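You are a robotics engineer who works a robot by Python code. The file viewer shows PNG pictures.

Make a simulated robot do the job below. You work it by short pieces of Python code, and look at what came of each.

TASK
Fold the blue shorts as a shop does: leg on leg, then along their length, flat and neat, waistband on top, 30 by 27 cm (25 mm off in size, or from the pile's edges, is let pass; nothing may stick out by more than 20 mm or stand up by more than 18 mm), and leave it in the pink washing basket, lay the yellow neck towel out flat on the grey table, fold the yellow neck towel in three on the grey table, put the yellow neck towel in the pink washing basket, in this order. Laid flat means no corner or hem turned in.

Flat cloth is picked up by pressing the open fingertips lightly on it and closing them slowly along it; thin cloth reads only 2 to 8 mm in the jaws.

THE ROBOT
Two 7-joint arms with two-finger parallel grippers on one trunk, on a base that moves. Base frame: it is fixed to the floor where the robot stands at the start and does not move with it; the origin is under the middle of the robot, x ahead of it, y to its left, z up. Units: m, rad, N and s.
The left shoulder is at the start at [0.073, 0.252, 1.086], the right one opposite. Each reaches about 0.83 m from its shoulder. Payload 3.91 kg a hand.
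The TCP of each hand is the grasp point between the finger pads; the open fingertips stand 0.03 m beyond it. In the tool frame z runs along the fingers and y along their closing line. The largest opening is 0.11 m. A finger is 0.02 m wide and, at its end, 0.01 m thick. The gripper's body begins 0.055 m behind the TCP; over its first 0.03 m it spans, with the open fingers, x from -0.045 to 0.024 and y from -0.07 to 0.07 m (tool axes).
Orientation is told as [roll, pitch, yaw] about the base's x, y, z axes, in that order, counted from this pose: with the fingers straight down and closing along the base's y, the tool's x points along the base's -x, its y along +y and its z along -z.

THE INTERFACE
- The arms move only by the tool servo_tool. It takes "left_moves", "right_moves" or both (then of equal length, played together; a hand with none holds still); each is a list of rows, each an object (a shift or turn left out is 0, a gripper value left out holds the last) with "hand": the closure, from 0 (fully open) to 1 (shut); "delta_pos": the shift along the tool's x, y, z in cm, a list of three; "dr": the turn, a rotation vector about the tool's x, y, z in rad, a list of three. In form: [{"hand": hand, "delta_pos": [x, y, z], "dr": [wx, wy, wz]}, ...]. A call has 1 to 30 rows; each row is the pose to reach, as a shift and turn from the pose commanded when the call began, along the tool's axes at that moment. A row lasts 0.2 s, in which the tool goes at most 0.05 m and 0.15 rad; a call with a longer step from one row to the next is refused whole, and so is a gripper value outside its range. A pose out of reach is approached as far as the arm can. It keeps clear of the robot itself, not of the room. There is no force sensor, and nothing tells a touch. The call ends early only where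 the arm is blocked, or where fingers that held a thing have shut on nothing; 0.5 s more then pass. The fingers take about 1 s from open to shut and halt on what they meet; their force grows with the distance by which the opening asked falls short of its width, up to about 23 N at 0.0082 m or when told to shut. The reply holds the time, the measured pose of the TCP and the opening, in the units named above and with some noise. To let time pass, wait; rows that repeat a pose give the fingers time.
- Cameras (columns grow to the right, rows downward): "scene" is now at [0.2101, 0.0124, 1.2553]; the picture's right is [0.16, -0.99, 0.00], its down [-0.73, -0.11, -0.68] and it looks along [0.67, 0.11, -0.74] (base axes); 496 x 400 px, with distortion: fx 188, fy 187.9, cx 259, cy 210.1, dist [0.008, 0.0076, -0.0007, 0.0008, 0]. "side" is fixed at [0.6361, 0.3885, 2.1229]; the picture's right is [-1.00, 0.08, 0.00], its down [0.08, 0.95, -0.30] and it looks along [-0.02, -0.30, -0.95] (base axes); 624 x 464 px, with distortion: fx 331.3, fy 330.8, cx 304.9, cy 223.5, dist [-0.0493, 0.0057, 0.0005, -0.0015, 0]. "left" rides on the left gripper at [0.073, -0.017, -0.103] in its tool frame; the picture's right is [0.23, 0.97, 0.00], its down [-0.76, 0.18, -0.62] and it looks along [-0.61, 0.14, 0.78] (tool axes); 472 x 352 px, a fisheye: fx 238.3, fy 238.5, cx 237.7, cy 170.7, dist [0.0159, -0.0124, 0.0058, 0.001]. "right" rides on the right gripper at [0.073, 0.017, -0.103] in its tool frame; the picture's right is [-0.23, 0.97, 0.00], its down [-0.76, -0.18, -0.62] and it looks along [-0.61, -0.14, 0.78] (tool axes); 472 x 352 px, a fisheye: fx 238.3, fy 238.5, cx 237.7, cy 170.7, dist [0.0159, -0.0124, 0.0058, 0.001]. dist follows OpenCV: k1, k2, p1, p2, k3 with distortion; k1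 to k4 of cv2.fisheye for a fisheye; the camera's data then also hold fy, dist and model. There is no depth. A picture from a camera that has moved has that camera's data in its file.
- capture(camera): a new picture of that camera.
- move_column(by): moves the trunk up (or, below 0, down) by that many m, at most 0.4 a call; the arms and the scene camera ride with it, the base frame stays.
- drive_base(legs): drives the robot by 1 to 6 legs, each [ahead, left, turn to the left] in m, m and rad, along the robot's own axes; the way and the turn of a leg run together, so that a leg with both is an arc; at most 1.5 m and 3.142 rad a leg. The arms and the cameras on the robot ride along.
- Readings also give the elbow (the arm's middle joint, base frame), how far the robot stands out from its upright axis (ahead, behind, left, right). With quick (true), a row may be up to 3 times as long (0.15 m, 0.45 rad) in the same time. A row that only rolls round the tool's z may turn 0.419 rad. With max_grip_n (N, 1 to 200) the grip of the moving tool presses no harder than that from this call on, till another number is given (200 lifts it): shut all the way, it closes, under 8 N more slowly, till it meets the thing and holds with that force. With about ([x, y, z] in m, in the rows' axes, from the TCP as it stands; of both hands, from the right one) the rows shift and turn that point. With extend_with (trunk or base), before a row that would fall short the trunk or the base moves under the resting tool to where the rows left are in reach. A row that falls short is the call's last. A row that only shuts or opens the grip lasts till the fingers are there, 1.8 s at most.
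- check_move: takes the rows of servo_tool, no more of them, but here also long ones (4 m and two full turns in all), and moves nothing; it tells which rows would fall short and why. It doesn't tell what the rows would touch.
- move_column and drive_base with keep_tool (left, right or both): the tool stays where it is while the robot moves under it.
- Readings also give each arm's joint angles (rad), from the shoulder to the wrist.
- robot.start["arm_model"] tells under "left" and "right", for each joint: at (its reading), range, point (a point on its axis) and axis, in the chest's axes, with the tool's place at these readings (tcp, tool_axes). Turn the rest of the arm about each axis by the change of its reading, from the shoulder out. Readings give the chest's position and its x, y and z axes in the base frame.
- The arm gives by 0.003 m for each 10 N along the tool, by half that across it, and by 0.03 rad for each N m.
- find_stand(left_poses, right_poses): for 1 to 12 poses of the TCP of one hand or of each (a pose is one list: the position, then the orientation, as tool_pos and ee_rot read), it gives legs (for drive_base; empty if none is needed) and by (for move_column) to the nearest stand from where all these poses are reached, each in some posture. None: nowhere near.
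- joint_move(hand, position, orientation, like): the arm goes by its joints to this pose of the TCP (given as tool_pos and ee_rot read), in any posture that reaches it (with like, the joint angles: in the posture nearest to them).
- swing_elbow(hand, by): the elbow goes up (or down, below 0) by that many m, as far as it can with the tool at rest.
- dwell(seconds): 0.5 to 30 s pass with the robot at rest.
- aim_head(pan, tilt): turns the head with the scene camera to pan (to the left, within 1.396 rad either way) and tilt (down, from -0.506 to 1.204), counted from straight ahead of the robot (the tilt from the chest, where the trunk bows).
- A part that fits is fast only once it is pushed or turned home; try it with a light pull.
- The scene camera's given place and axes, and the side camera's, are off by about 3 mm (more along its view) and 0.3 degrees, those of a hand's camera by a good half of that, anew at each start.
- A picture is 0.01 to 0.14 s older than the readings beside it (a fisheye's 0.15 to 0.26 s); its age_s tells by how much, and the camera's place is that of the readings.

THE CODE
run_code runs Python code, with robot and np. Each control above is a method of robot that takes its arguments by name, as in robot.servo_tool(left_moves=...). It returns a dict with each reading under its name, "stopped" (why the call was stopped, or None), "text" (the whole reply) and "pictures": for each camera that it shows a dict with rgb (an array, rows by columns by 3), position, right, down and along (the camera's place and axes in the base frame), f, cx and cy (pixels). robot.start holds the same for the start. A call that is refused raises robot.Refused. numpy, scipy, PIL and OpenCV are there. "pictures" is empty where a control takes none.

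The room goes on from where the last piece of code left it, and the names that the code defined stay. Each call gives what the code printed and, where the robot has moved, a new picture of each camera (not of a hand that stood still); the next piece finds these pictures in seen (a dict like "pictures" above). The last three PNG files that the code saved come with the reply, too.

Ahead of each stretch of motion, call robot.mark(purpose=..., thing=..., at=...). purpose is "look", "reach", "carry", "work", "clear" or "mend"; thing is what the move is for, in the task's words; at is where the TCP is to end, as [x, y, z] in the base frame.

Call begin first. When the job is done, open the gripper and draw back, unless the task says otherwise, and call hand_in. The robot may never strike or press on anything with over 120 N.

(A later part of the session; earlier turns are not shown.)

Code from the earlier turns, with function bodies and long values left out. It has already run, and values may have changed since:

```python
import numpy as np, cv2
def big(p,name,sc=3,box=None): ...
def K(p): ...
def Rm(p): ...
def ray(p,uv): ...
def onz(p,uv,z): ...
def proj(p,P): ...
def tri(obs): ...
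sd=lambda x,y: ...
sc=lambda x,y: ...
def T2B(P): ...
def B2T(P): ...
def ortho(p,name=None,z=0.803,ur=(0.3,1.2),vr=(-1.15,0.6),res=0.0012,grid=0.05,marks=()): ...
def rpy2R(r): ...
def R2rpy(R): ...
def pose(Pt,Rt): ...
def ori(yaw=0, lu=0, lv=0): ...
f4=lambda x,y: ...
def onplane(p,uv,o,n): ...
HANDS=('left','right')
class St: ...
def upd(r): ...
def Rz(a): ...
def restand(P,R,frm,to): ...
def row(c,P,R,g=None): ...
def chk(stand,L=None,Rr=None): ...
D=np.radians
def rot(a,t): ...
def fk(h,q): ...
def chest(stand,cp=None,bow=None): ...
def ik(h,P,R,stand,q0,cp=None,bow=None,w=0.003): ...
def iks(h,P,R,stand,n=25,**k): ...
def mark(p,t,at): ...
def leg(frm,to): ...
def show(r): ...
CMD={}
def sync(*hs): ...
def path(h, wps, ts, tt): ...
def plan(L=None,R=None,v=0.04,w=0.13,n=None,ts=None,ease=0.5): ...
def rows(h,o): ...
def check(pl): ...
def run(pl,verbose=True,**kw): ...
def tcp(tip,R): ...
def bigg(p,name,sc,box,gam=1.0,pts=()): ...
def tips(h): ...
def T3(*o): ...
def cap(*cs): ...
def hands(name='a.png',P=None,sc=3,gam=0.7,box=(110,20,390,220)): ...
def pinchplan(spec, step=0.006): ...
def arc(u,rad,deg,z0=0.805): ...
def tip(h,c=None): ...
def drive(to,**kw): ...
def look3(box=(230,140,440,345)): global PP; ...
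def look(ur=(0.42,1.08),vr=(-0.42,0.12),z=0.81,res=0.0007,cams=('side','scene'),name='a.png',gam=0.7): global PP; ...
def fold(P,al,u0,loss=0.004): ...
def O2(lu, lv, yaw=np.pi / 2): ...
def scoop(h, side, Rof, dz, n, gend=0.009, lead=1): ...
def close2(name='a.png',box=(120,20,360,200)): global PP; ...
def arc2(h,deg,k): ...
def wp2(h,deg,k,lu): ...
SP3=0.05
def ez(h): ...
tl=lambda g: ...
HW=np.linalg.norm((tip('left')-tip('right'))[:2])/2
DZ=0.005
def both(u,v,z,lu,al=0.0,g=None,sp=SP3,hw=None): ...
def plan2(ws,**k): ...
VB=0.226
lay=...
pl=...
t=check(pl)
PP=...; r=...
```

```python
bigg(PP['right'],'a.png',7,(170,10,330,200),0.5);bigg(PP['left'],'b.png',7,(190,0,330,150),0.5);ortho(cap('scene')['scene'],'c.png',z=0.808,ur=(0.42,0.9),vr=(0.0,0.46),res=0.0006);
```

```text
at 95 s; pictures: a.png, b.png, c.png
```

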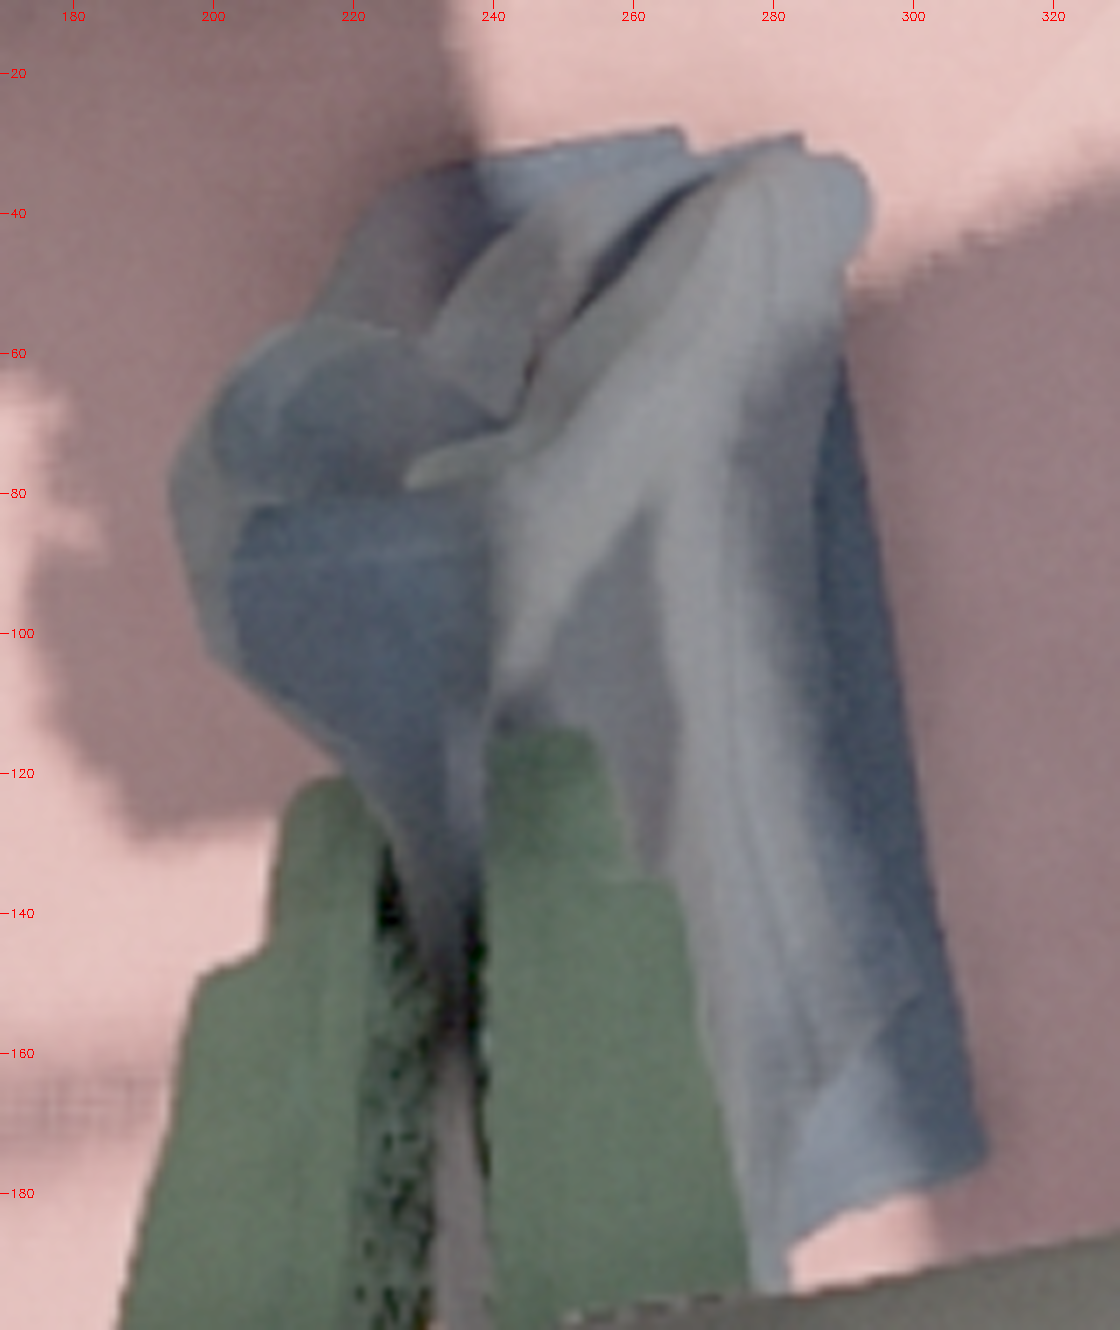

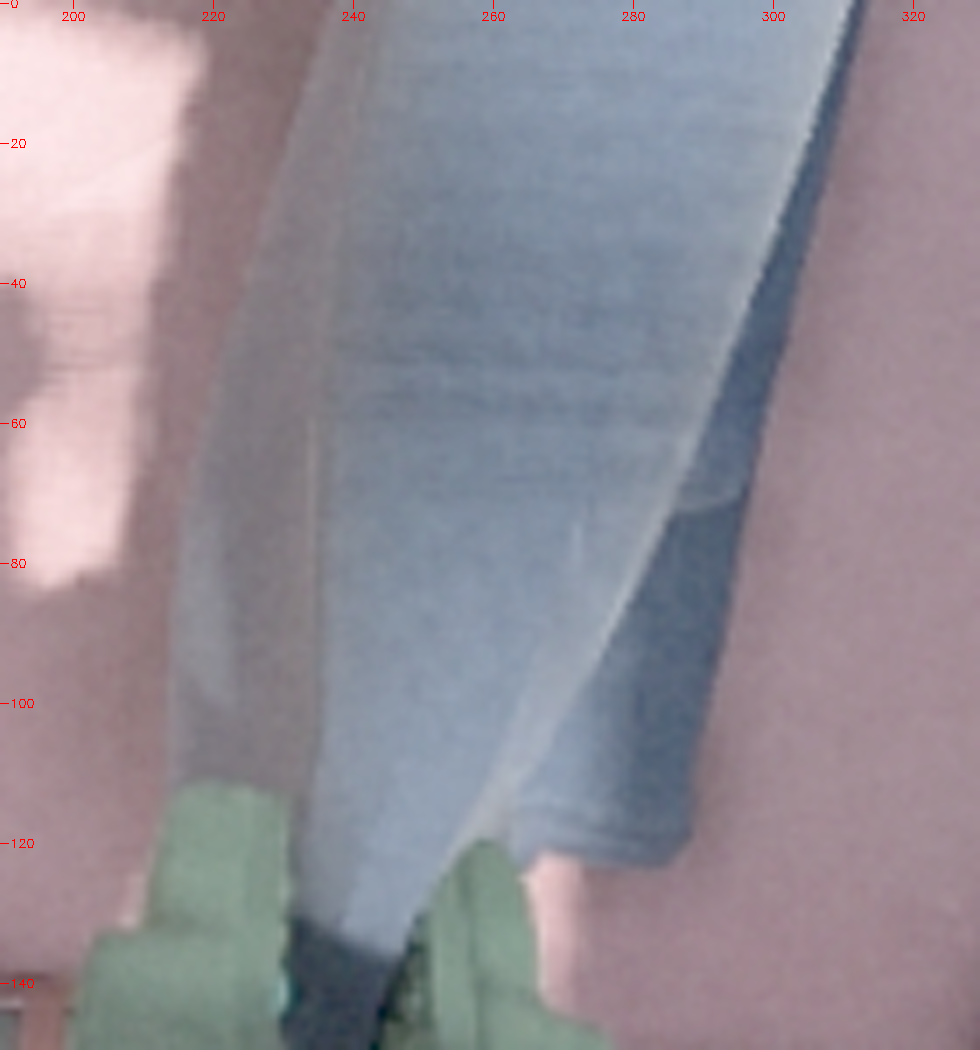

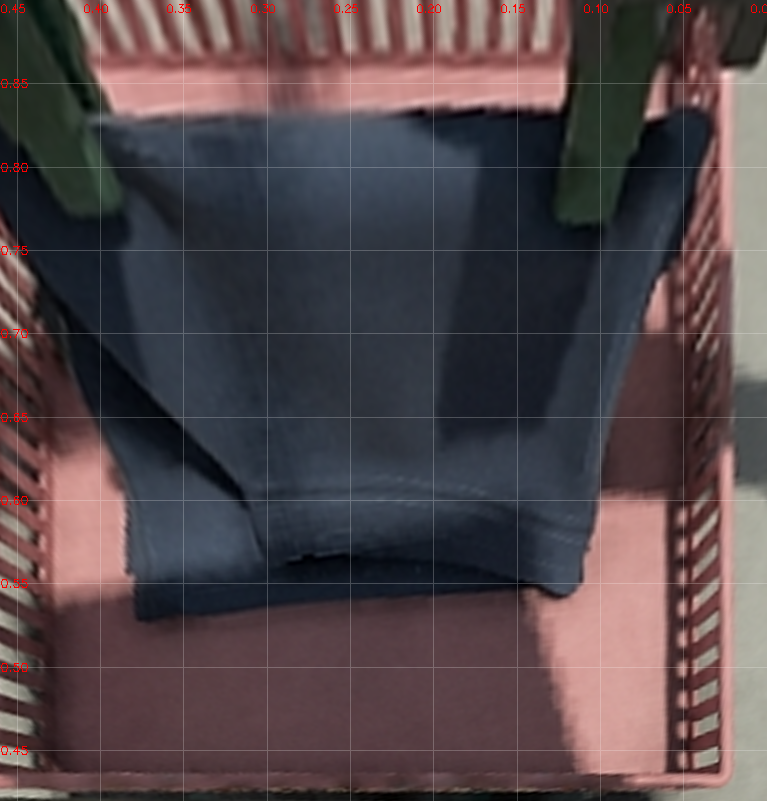

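```python
pl=plan2([both(0.70,VB,0.95,-0.14),both(0.762,VB,0.885,-0.2),both(0.792,VB,0.832,-0.24)],v=0.02,ease=0.8);t=check(pl);print(t)
if 'short' not in t:
    r=run(pl);PP=cap();bigg(PP['scene'],'b.png',6,(160,150,360,320),0.6);close2(box=(120,0,400,200));ortho(PP['scene'],'c.png',z=0.81,ur=(0.42,0.9),vr=(0.0,0.46),res=0.0006)
```

```text
every row is in reach
t 98.3 rows 14 chest z 1.0947
  left [0.7988 0.3148 0.8663] err mm [-0.4 -0.2  0.2] rot err [-0.004  0.002 -0.001] w 0.0098 q [2.147, 0.318, -1.772, 1.026, -1.244, 1.581, -0.885]
  right [0.7985 0.1368 0.8564] err mm [-0.7 -0.2  0.3] rot err [-0.003 -0.003  0.   ] w 0.0071 q [2.058, 0.014, -1.63, 0.757, 1.772, -1.637, -0.843]
Traceback (most recent call last):
  File "code50", line 3, in <module>
    r=run(pl);PP=cap();bigg(PP['scene'],'b.png',6,(160,150,360,320),0.6);close2(box=(120,0,400,200));ortho(PP['scene'],'c.png',z=0.81,ur=(0.42,0.9),vr=(0.0,0.46),res=0.0006)
                                                                                                           ~~^^^^^^^^^
KeyError: 'scene'
at 98 s; pictures: scene, right, left, side, b.png
```

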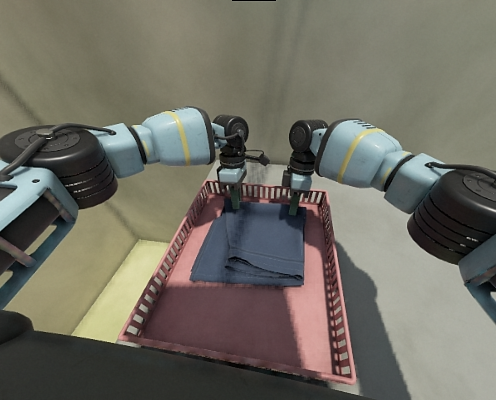

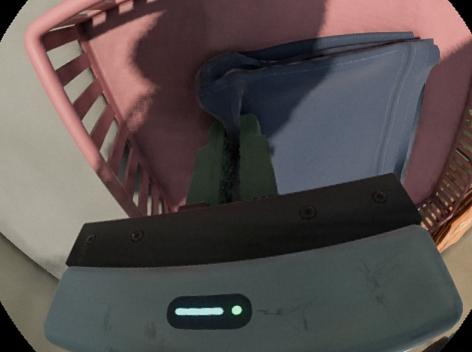

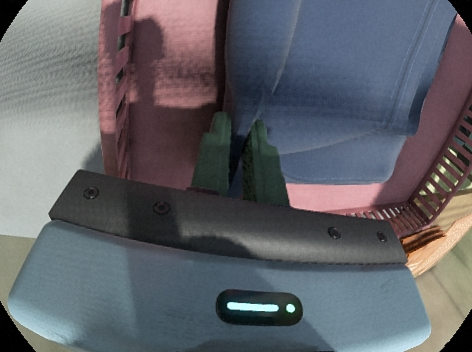

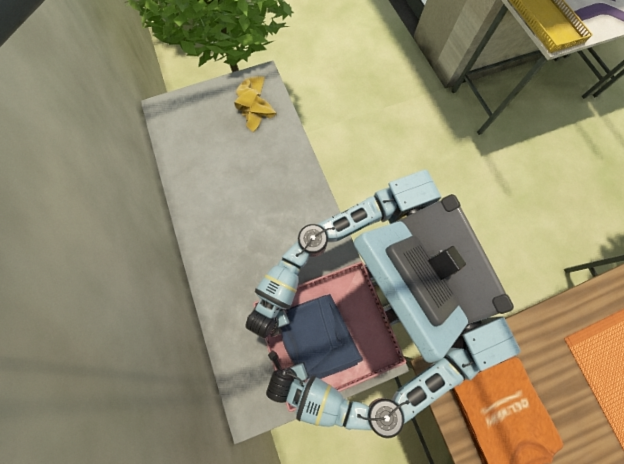

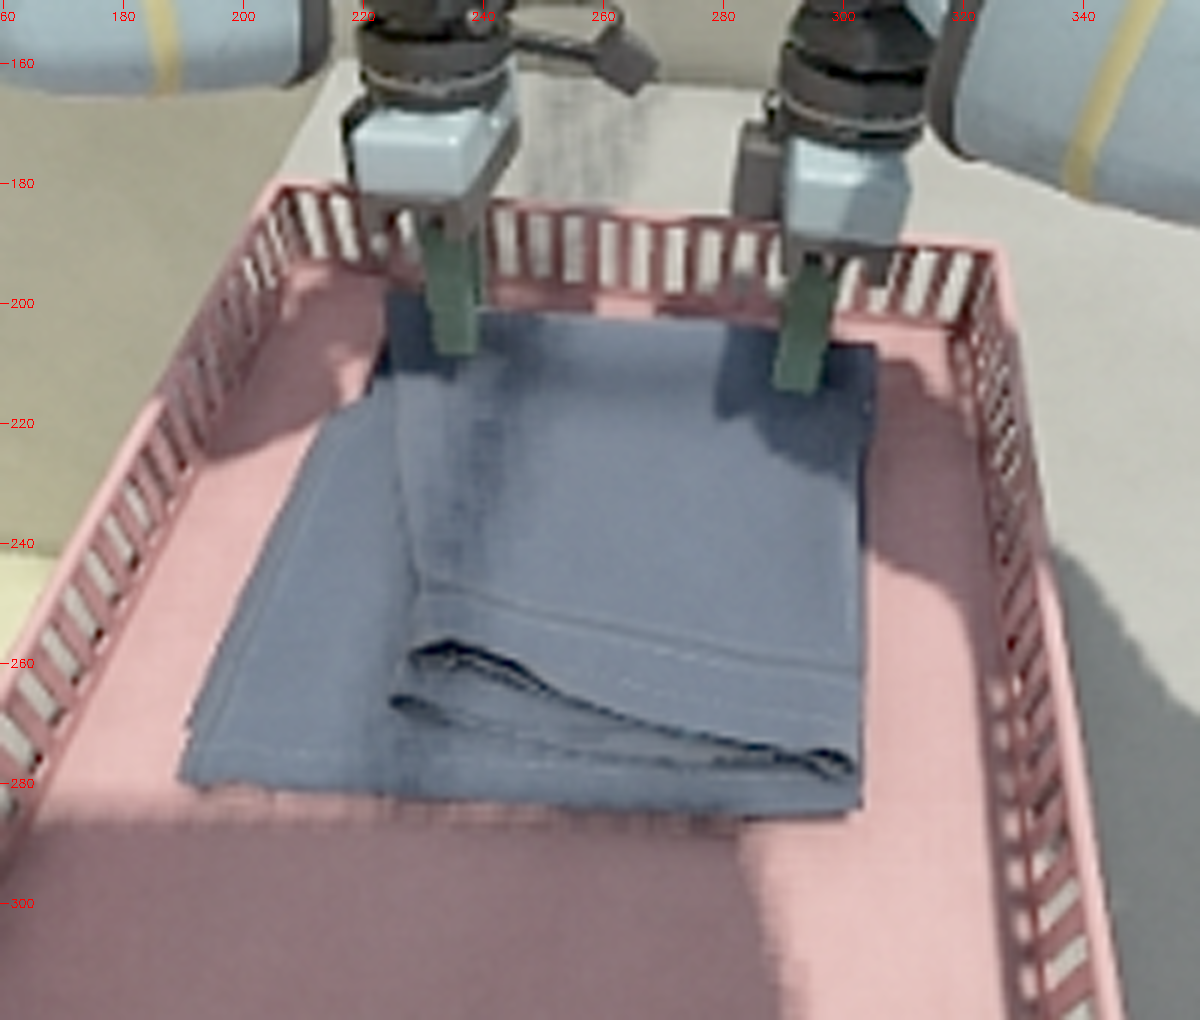

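```python
look(ur=(0.5,0.9),vr=(0.02,0.46),z=0.812,res=0.0005,cams=('side','scene'),name='c.png')
bigg(PP['right'],'a.png',6,(180,15,450,215),0.5);bigg(PP['left'],'b.png',6,(200,0,460,200),0.6);
```

```text
at 98 s; pictures: c.png, a.png, b.png
```

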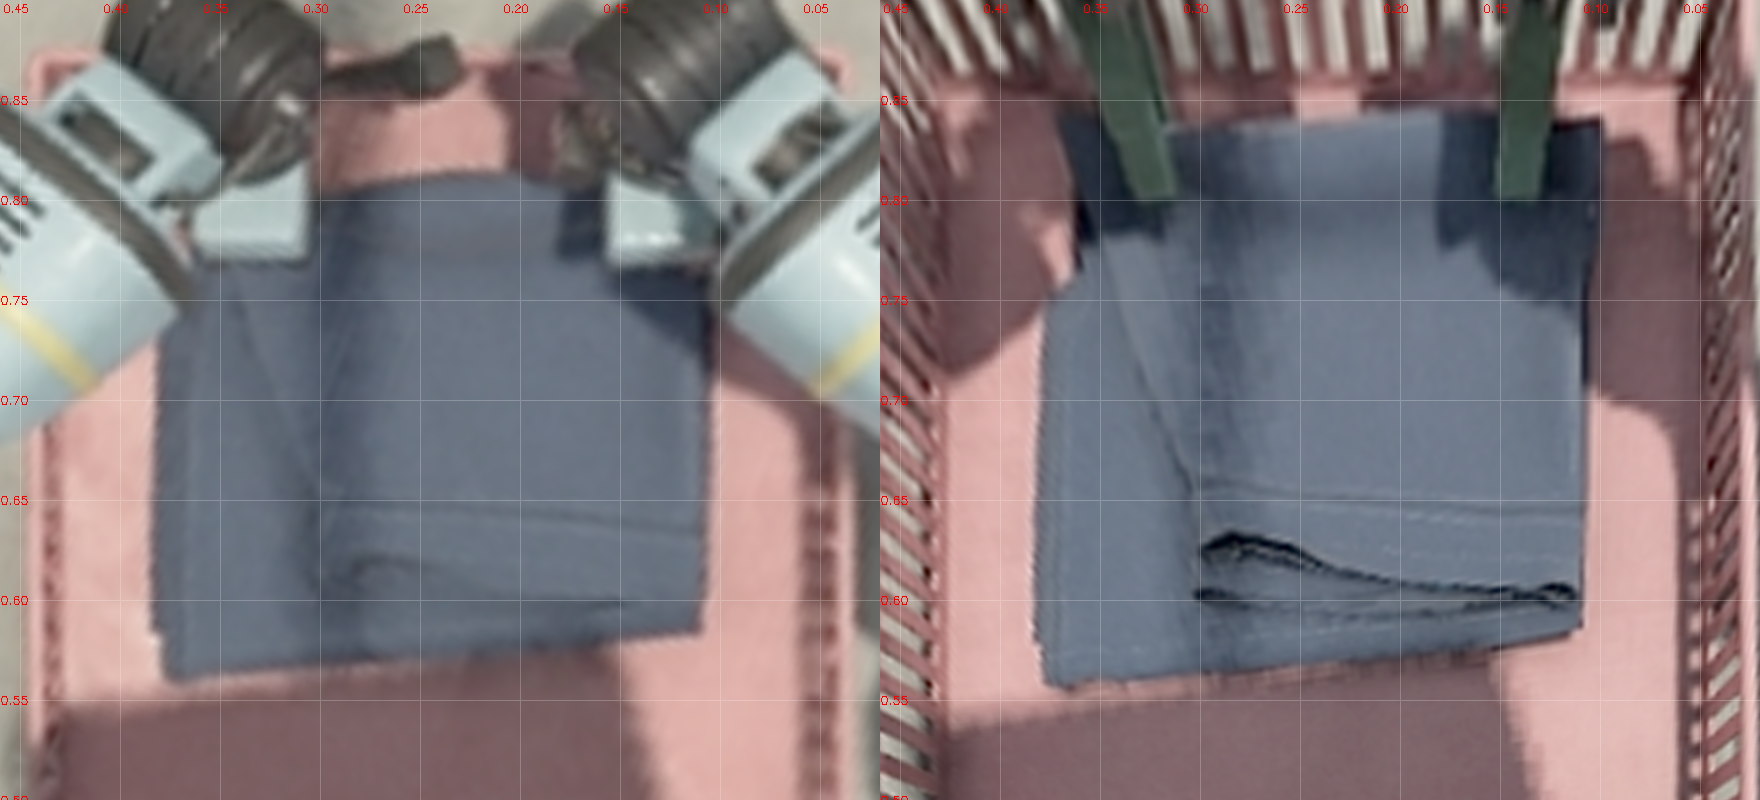

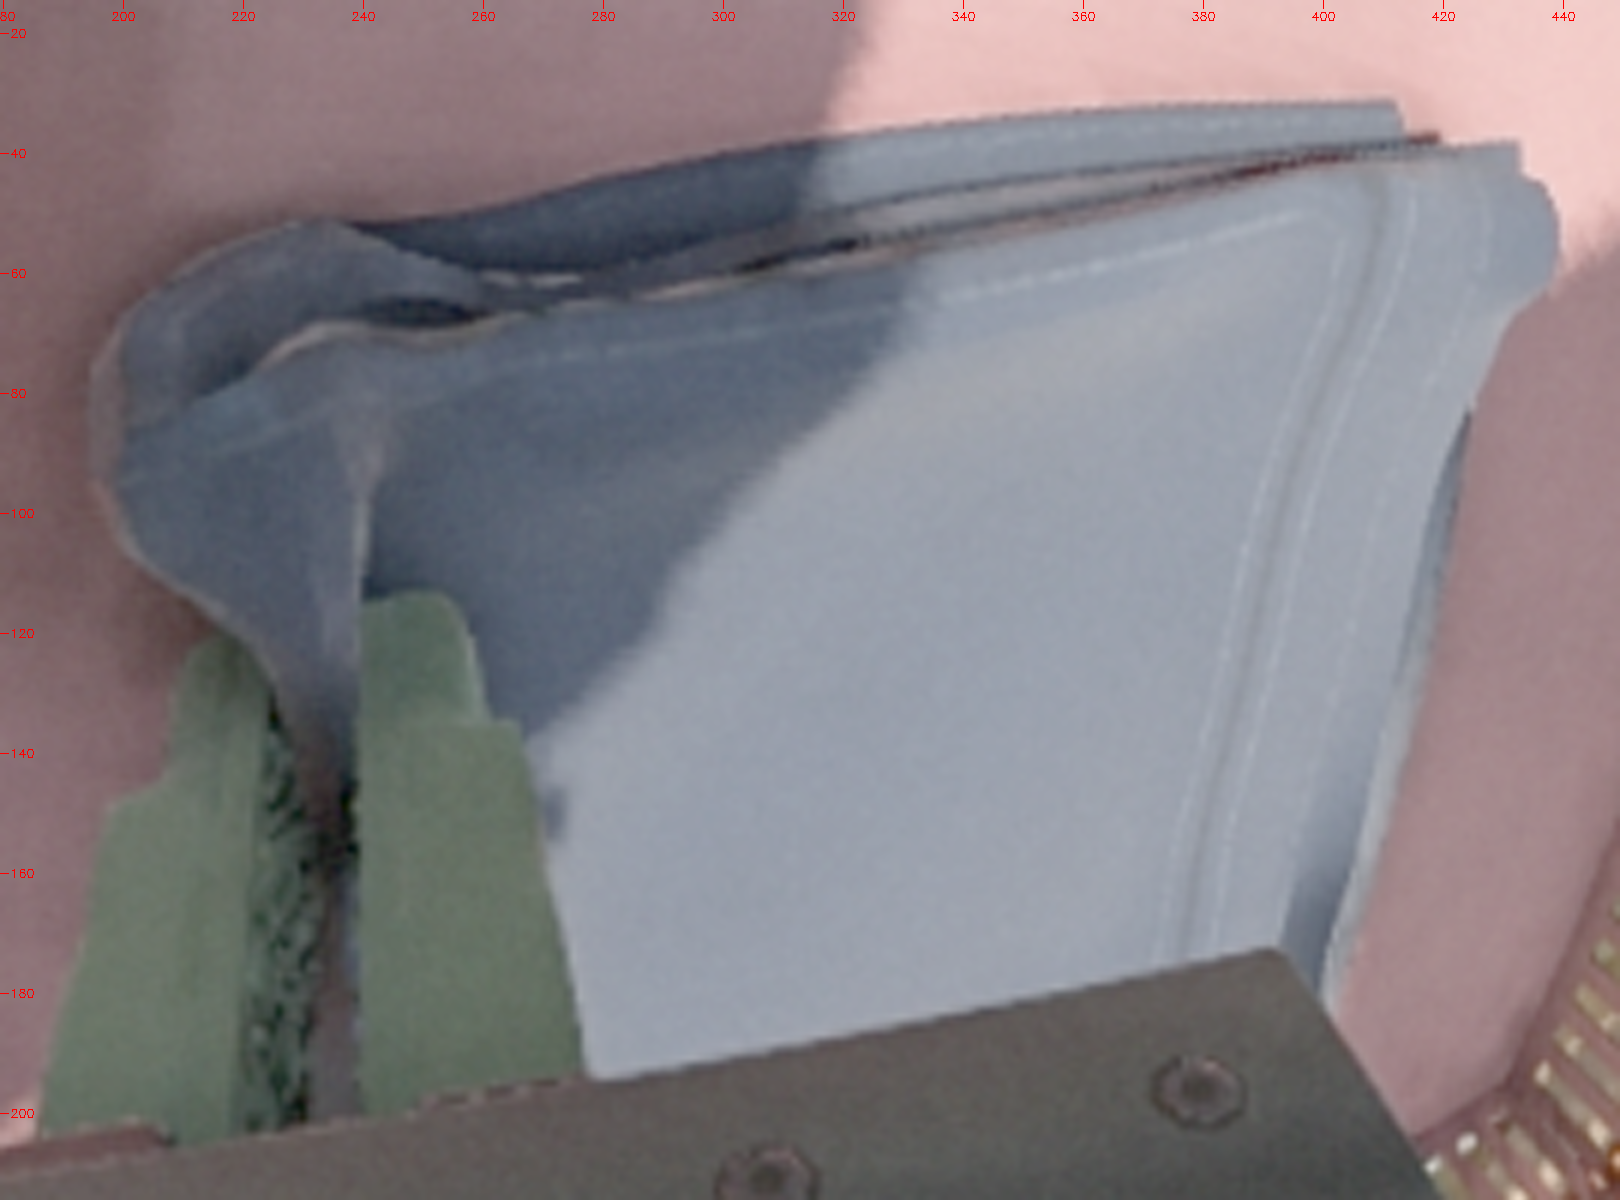

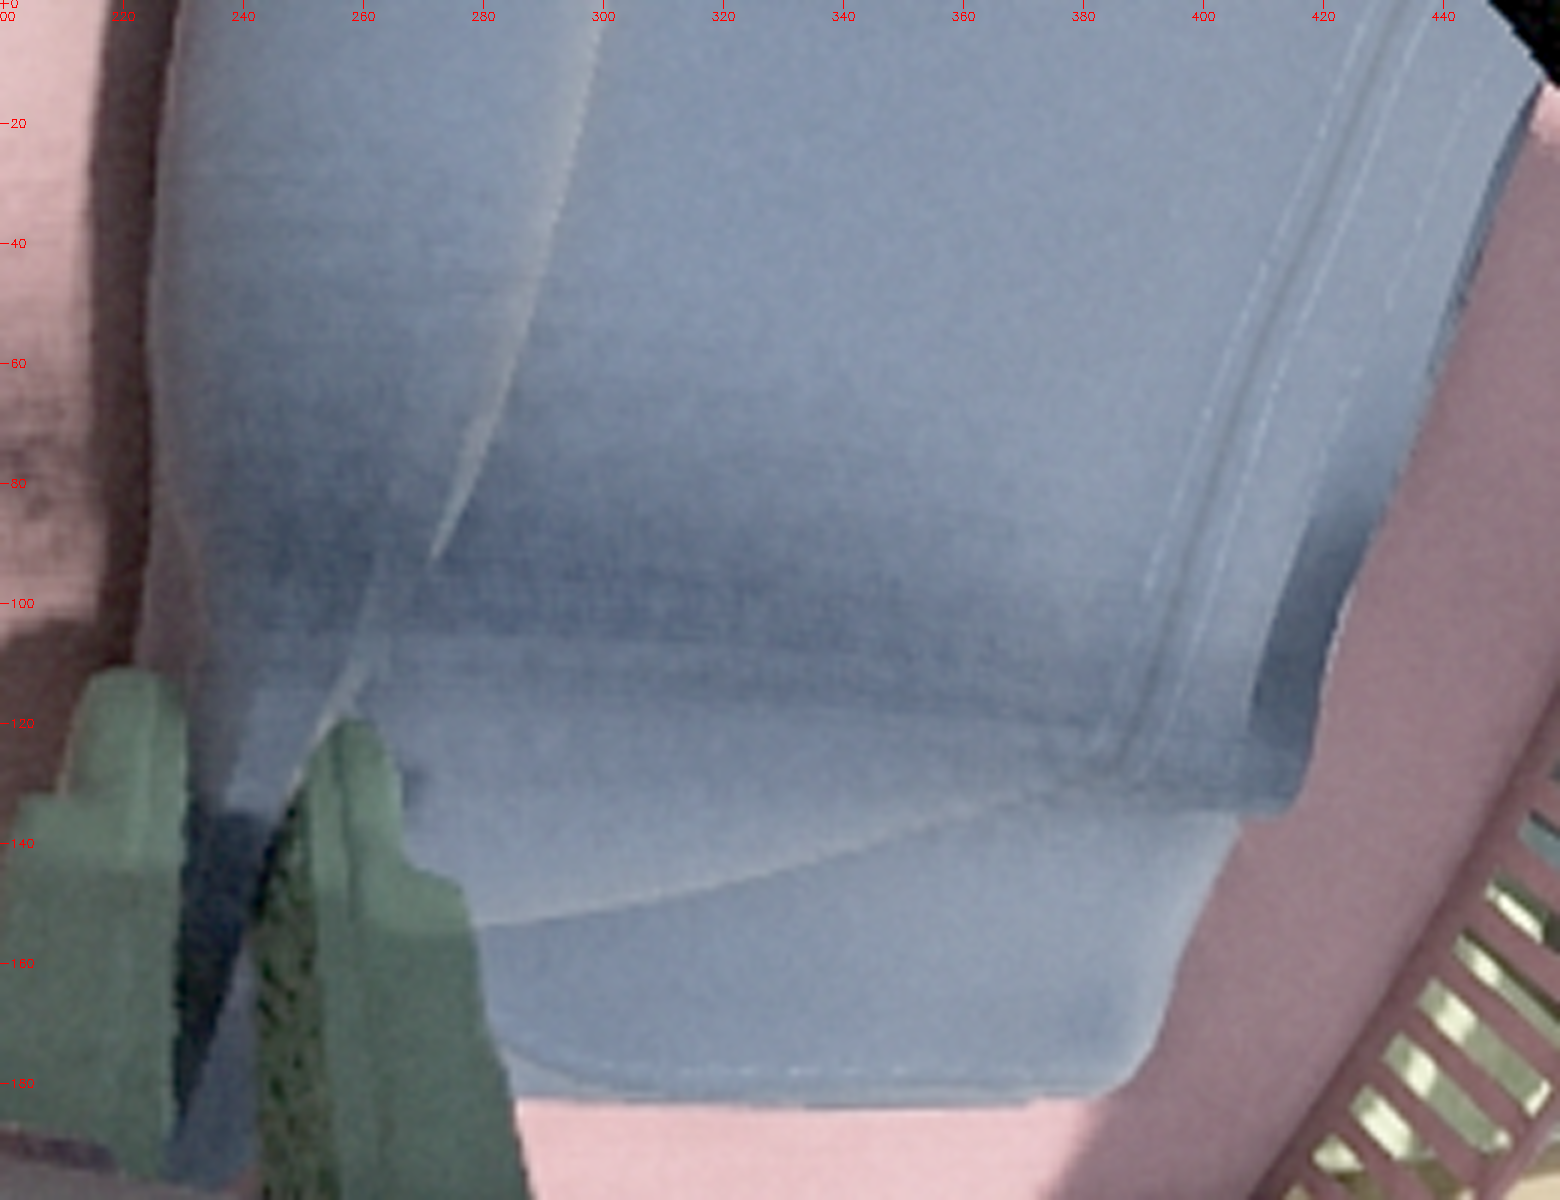

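```python
ws=[both(0.797,VB,0.821,-0.2,g=0.0),both(0.797,VB,0.823,-0.18,g=0.04),both(0.797,VB,0.885,-0.1,g=0.05),both(0.76,VB+0.01,0.95,0.0,g=0.0,hw=0.15)]
pl=plan2(ws,ts=[2,6,10,15],n=15,ease=0.1);t=check(pl);print(t)
def basket(z=0.815):
    look(ur=(0.5,0.9),vr=(0.02,0.46),z=z,res=0.0005,cams=('side','scene'),name='c.png');bigg(PP['scene'],'b.png',8,(175,180,335,305),0.6)
if 'short' not in t:
    mark('clear','blue shorts',ws[-1][0][0]);r=run(pl);basket()
```

```text
every row is in reach
t 101.8 rows 15 chest z 1.0951
  left [0.7594 0.3874 0.9852] err mm [-0.6 -0.1  0.2] rot err [-0.001  0.    -0.006] w 0.0 q [2.395, 0.677, -1.728, 1.541, -1.316, 1.564, -0.717]
  right [0.7596 0.084  0.9755] err mm [-0.4 -0.5  0.5] rot err [0.002 0.002 0.005] w 0.0 q [2.283, 0.375, -1.592, 1.414, 1.754, -1.593, -0.541]
at 102 s; pictures: scene, right, left, side, c.png, b.png
```

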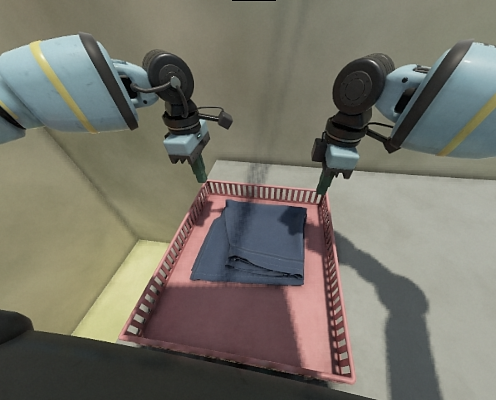

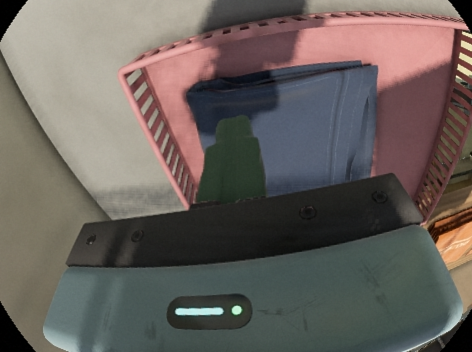

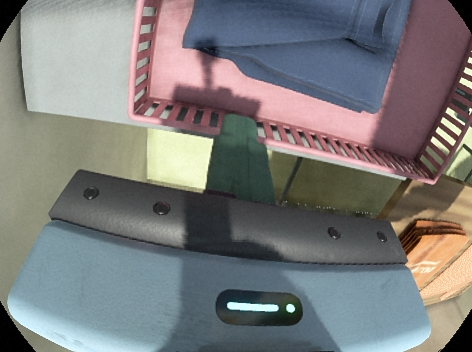

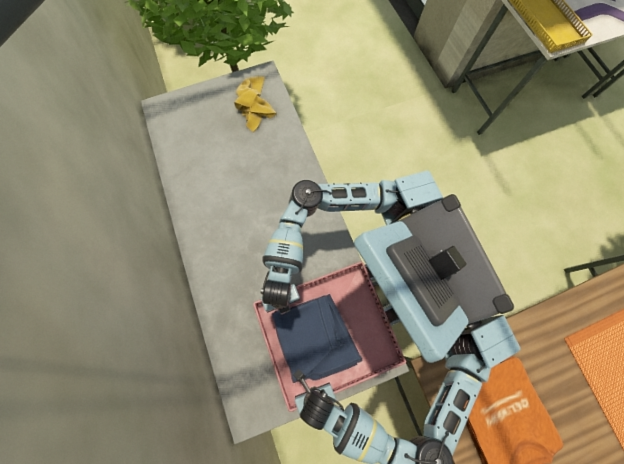

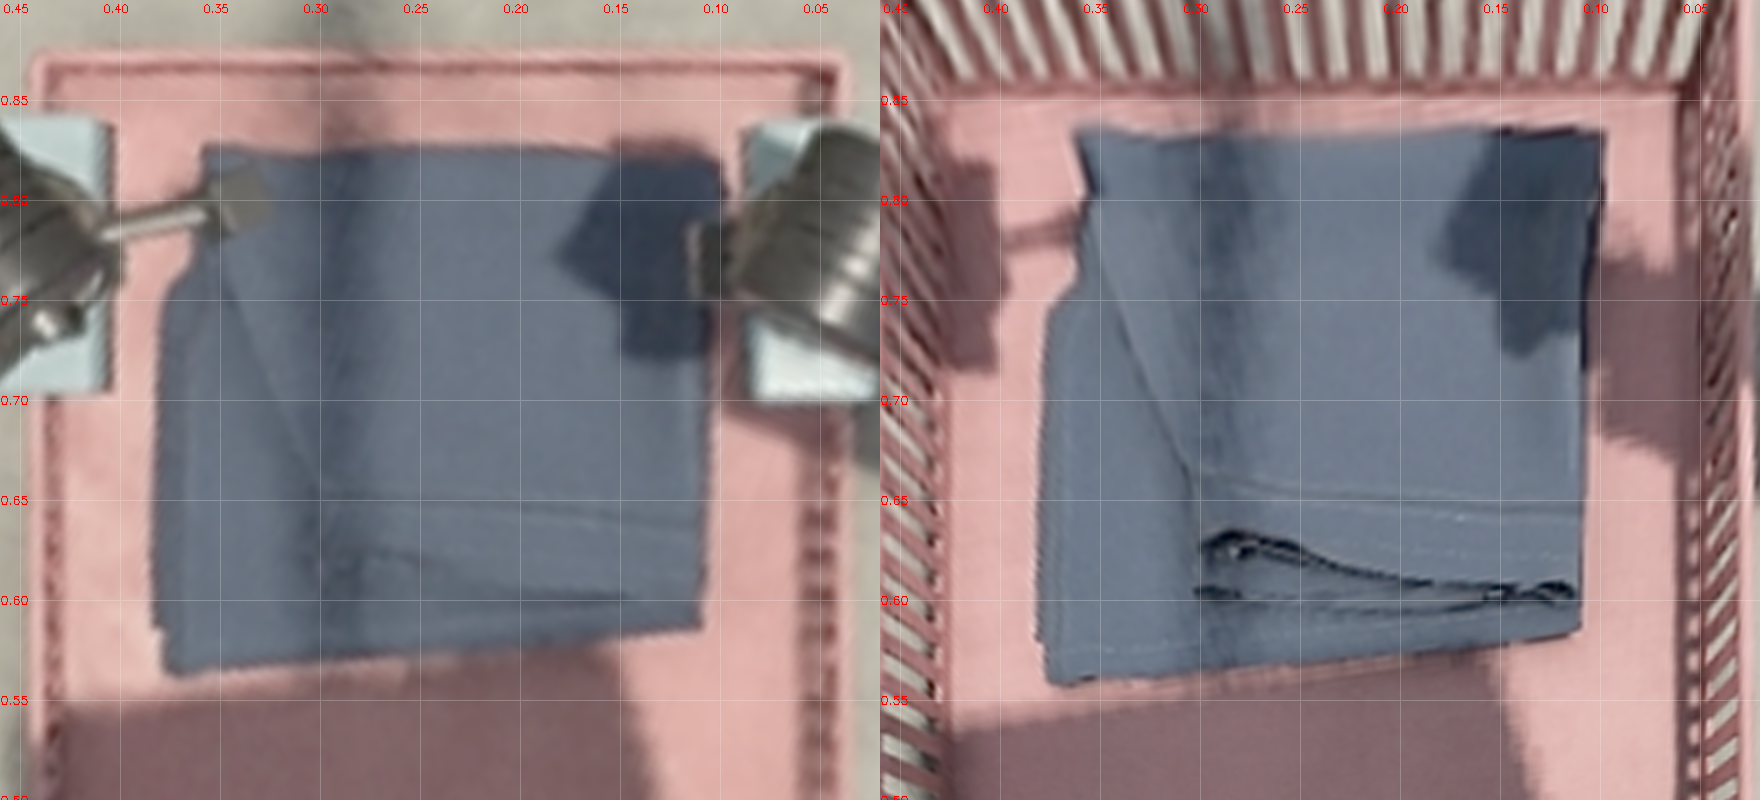

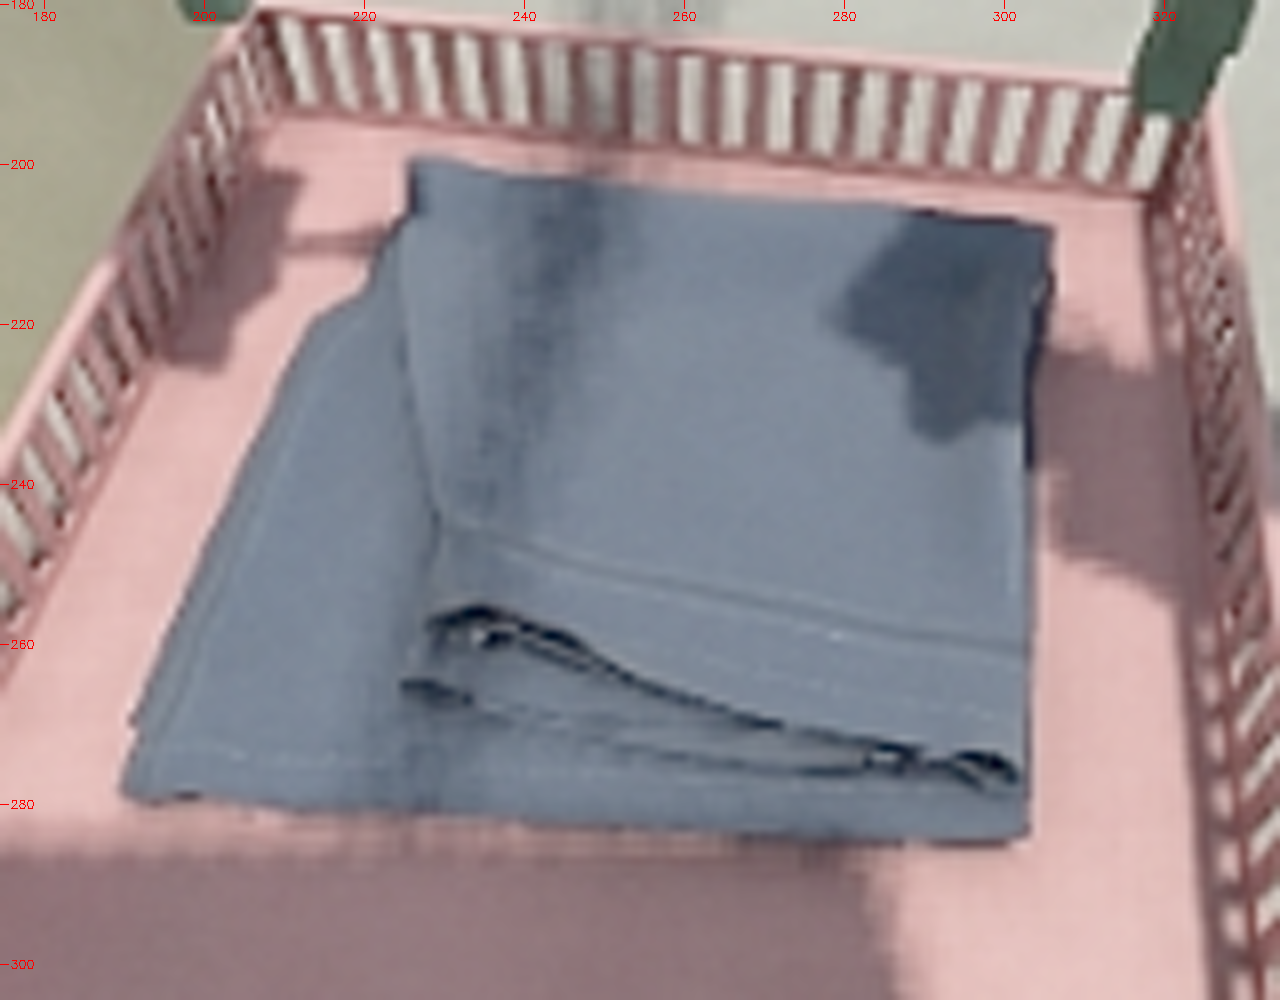

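```python
P7=dict(PP)
bigg(PP['left'],'a.png',7,(175,0,415,125),0.6);bigg(PP['right'],'b.png',7,(175,50,395,205),0.5)
print('fold L',T3((P7['left'],(183,45)),(P7['scene'],(225.8,199.3))))
print('fold R',T3((P7['right'],(186,93)),(P7['scene'],(306.3,208))))
```

```text
fold L (array([0.8242, 0.3568, 0.8259]), [0.0019, 0.0019])
fold R (array([0.8228, 0.0969, 0.8227]), [0.0032, 0.0032])
at 102 s; pictures: a.png, b.png
```

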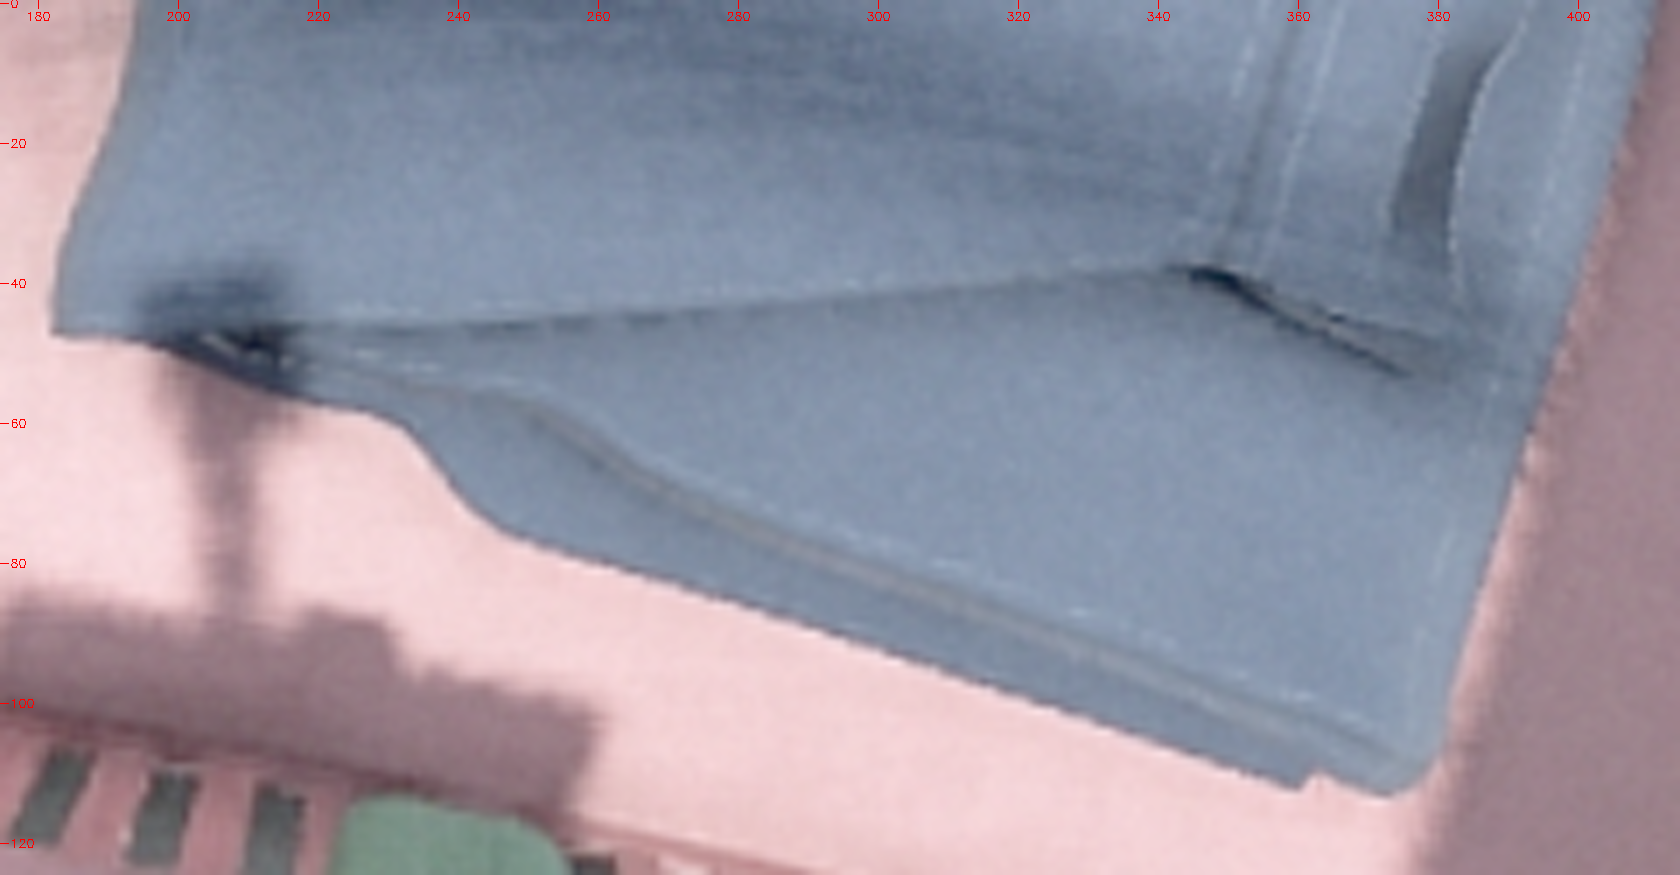

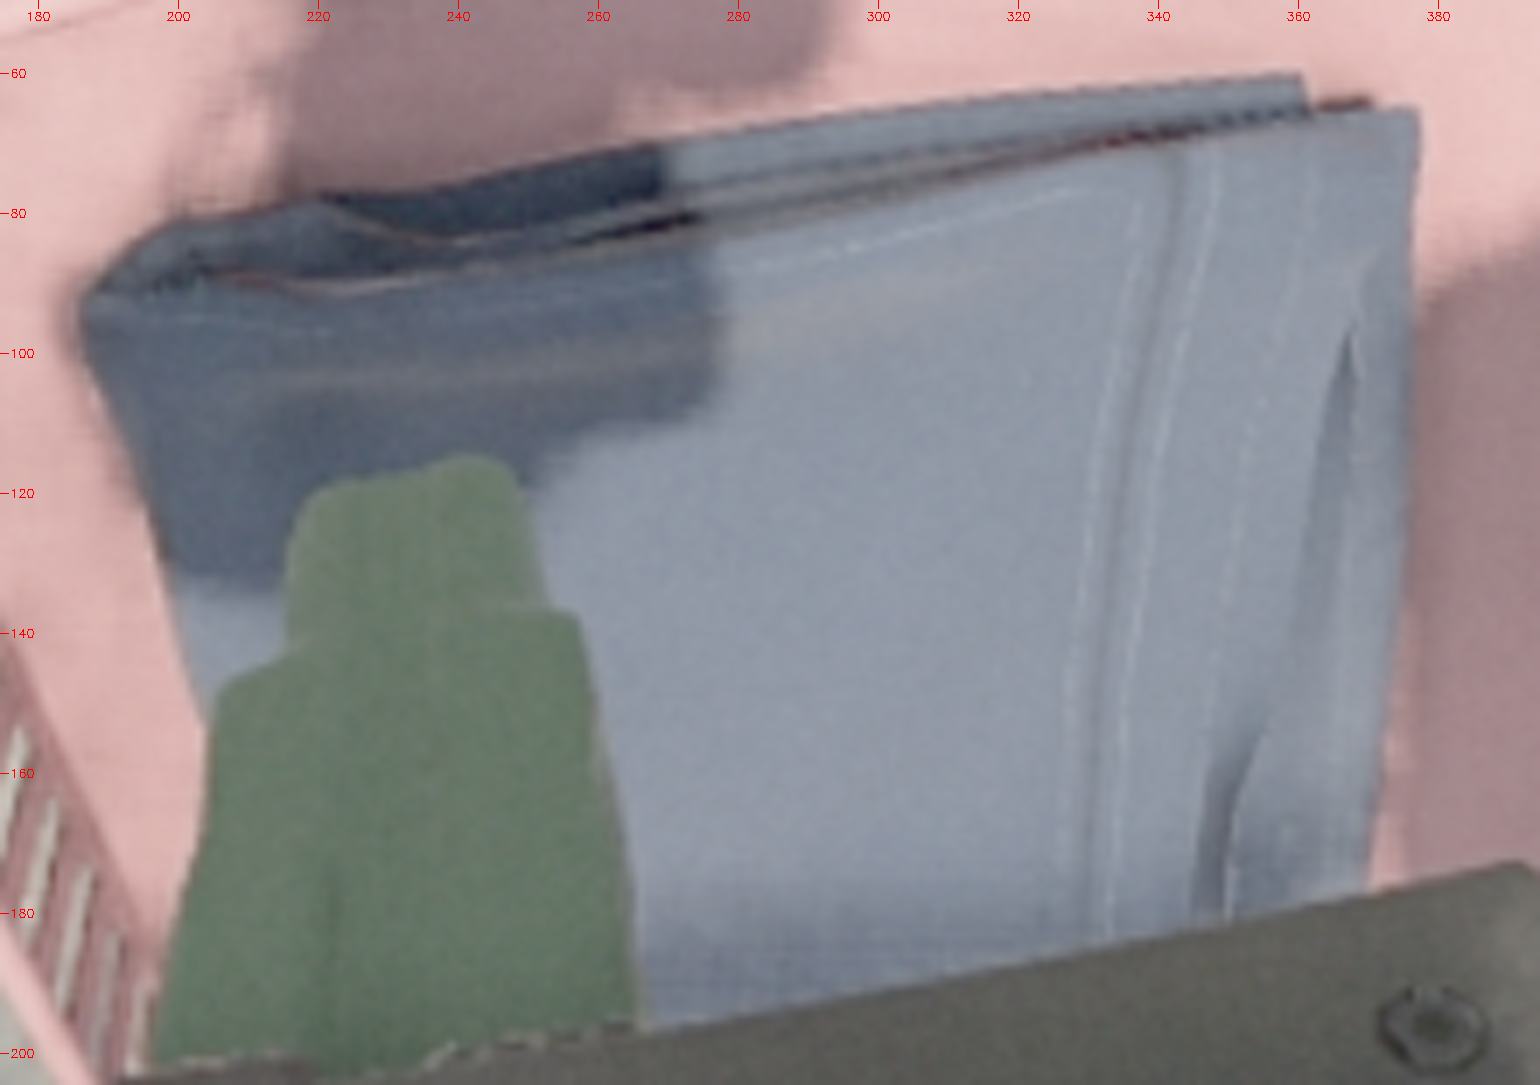

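```python
RL=O2(0,-SP3);RR=O2(0,SP3)
L=[(tcp([0.645,0.283,0.875],RL),RL,0.0),(tcp([0.627,0.277,0.835],RL),RL),(tcp([0.622,0.277,0.814],RL),RL)]
Rr=[(tcp([0.63,0.122,0.87],RR),RR,0.0),(tcp([0.617,0.124,0.83],RR),RR),(tcp([0.615,0.124,0.806],RR),RR)]
pl=plan(L=L,R=Rr,ts=[5,8,11],n=11,ease=0.2);t=check(pl);print(t)
if 'short' not in t:
    mark('work','blue shorts',tcp([0.598,0.277,0.814],RL));r=run(pl)
    dz={h:float(np.clip(ez(h)-0.0018,-0.004,0.006)) for h in HANDS};print(dz)
    PL,PR=CMD['left'][0]+[0,0,dz['left']],CMD['right'][0]+[0,0,dz['right']]
    pl=plan(L=[(PL+[-0.003,0,0],),(PL+[-0.024,0,0],)],R=[(PR+[-0.002,0,0],),(PR+[-0.014,0,0],)],ts=[1,5],n=5,ease=0.3);r=run(pl)
    basket();hands('a.png',PP,3,0.6,(100,0,400,220))
```

```text
every row is in reach
t 104.2 rows 11 chest z 1.0957
  left [0.6222 0.2782 0.8474] err mm [ 0.2 -0.3  3.4] rot err [-0.    -0.003 -0.003] w 0.0 q [2.231, 0.574, -1.864, 2.049, -1.58, 1.272, -0.106]
  right [0.615  0.1225 0.8398] err mm [-0.   0.   3.8] rot err [ 0.001 -0.003  0.001] w 0.0 q [2.114, 0.421, -1.751, 1.97, 1.504, -1.354, -0.026]
{'left': 0.0016374921881511478, 'right': 0.0020374921881509927}
t 105.6 rows 5 chest z 1.0955
  left [0.5986 0.2776 0.8478] err mm [ 0.6 -0.9  2.2] rot err [-0.002 -0.003 -0.006] w 0.0 q [2.231, 0.586, -1.864, 2.135, -1.606, 1.274, -0.03]
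  right [0.6019 0.1223 0.8397] err mm [ 0.9 -0.2  1.7] rot err [ 0.001 -0.003  0.001] w 0.0 q [2.114, 0.426, -1.751, 2.018, 1.494, -1.356, 0.016]
at 106 s; pictures: scene, right, left, side, c.png, b.png, a.png
```

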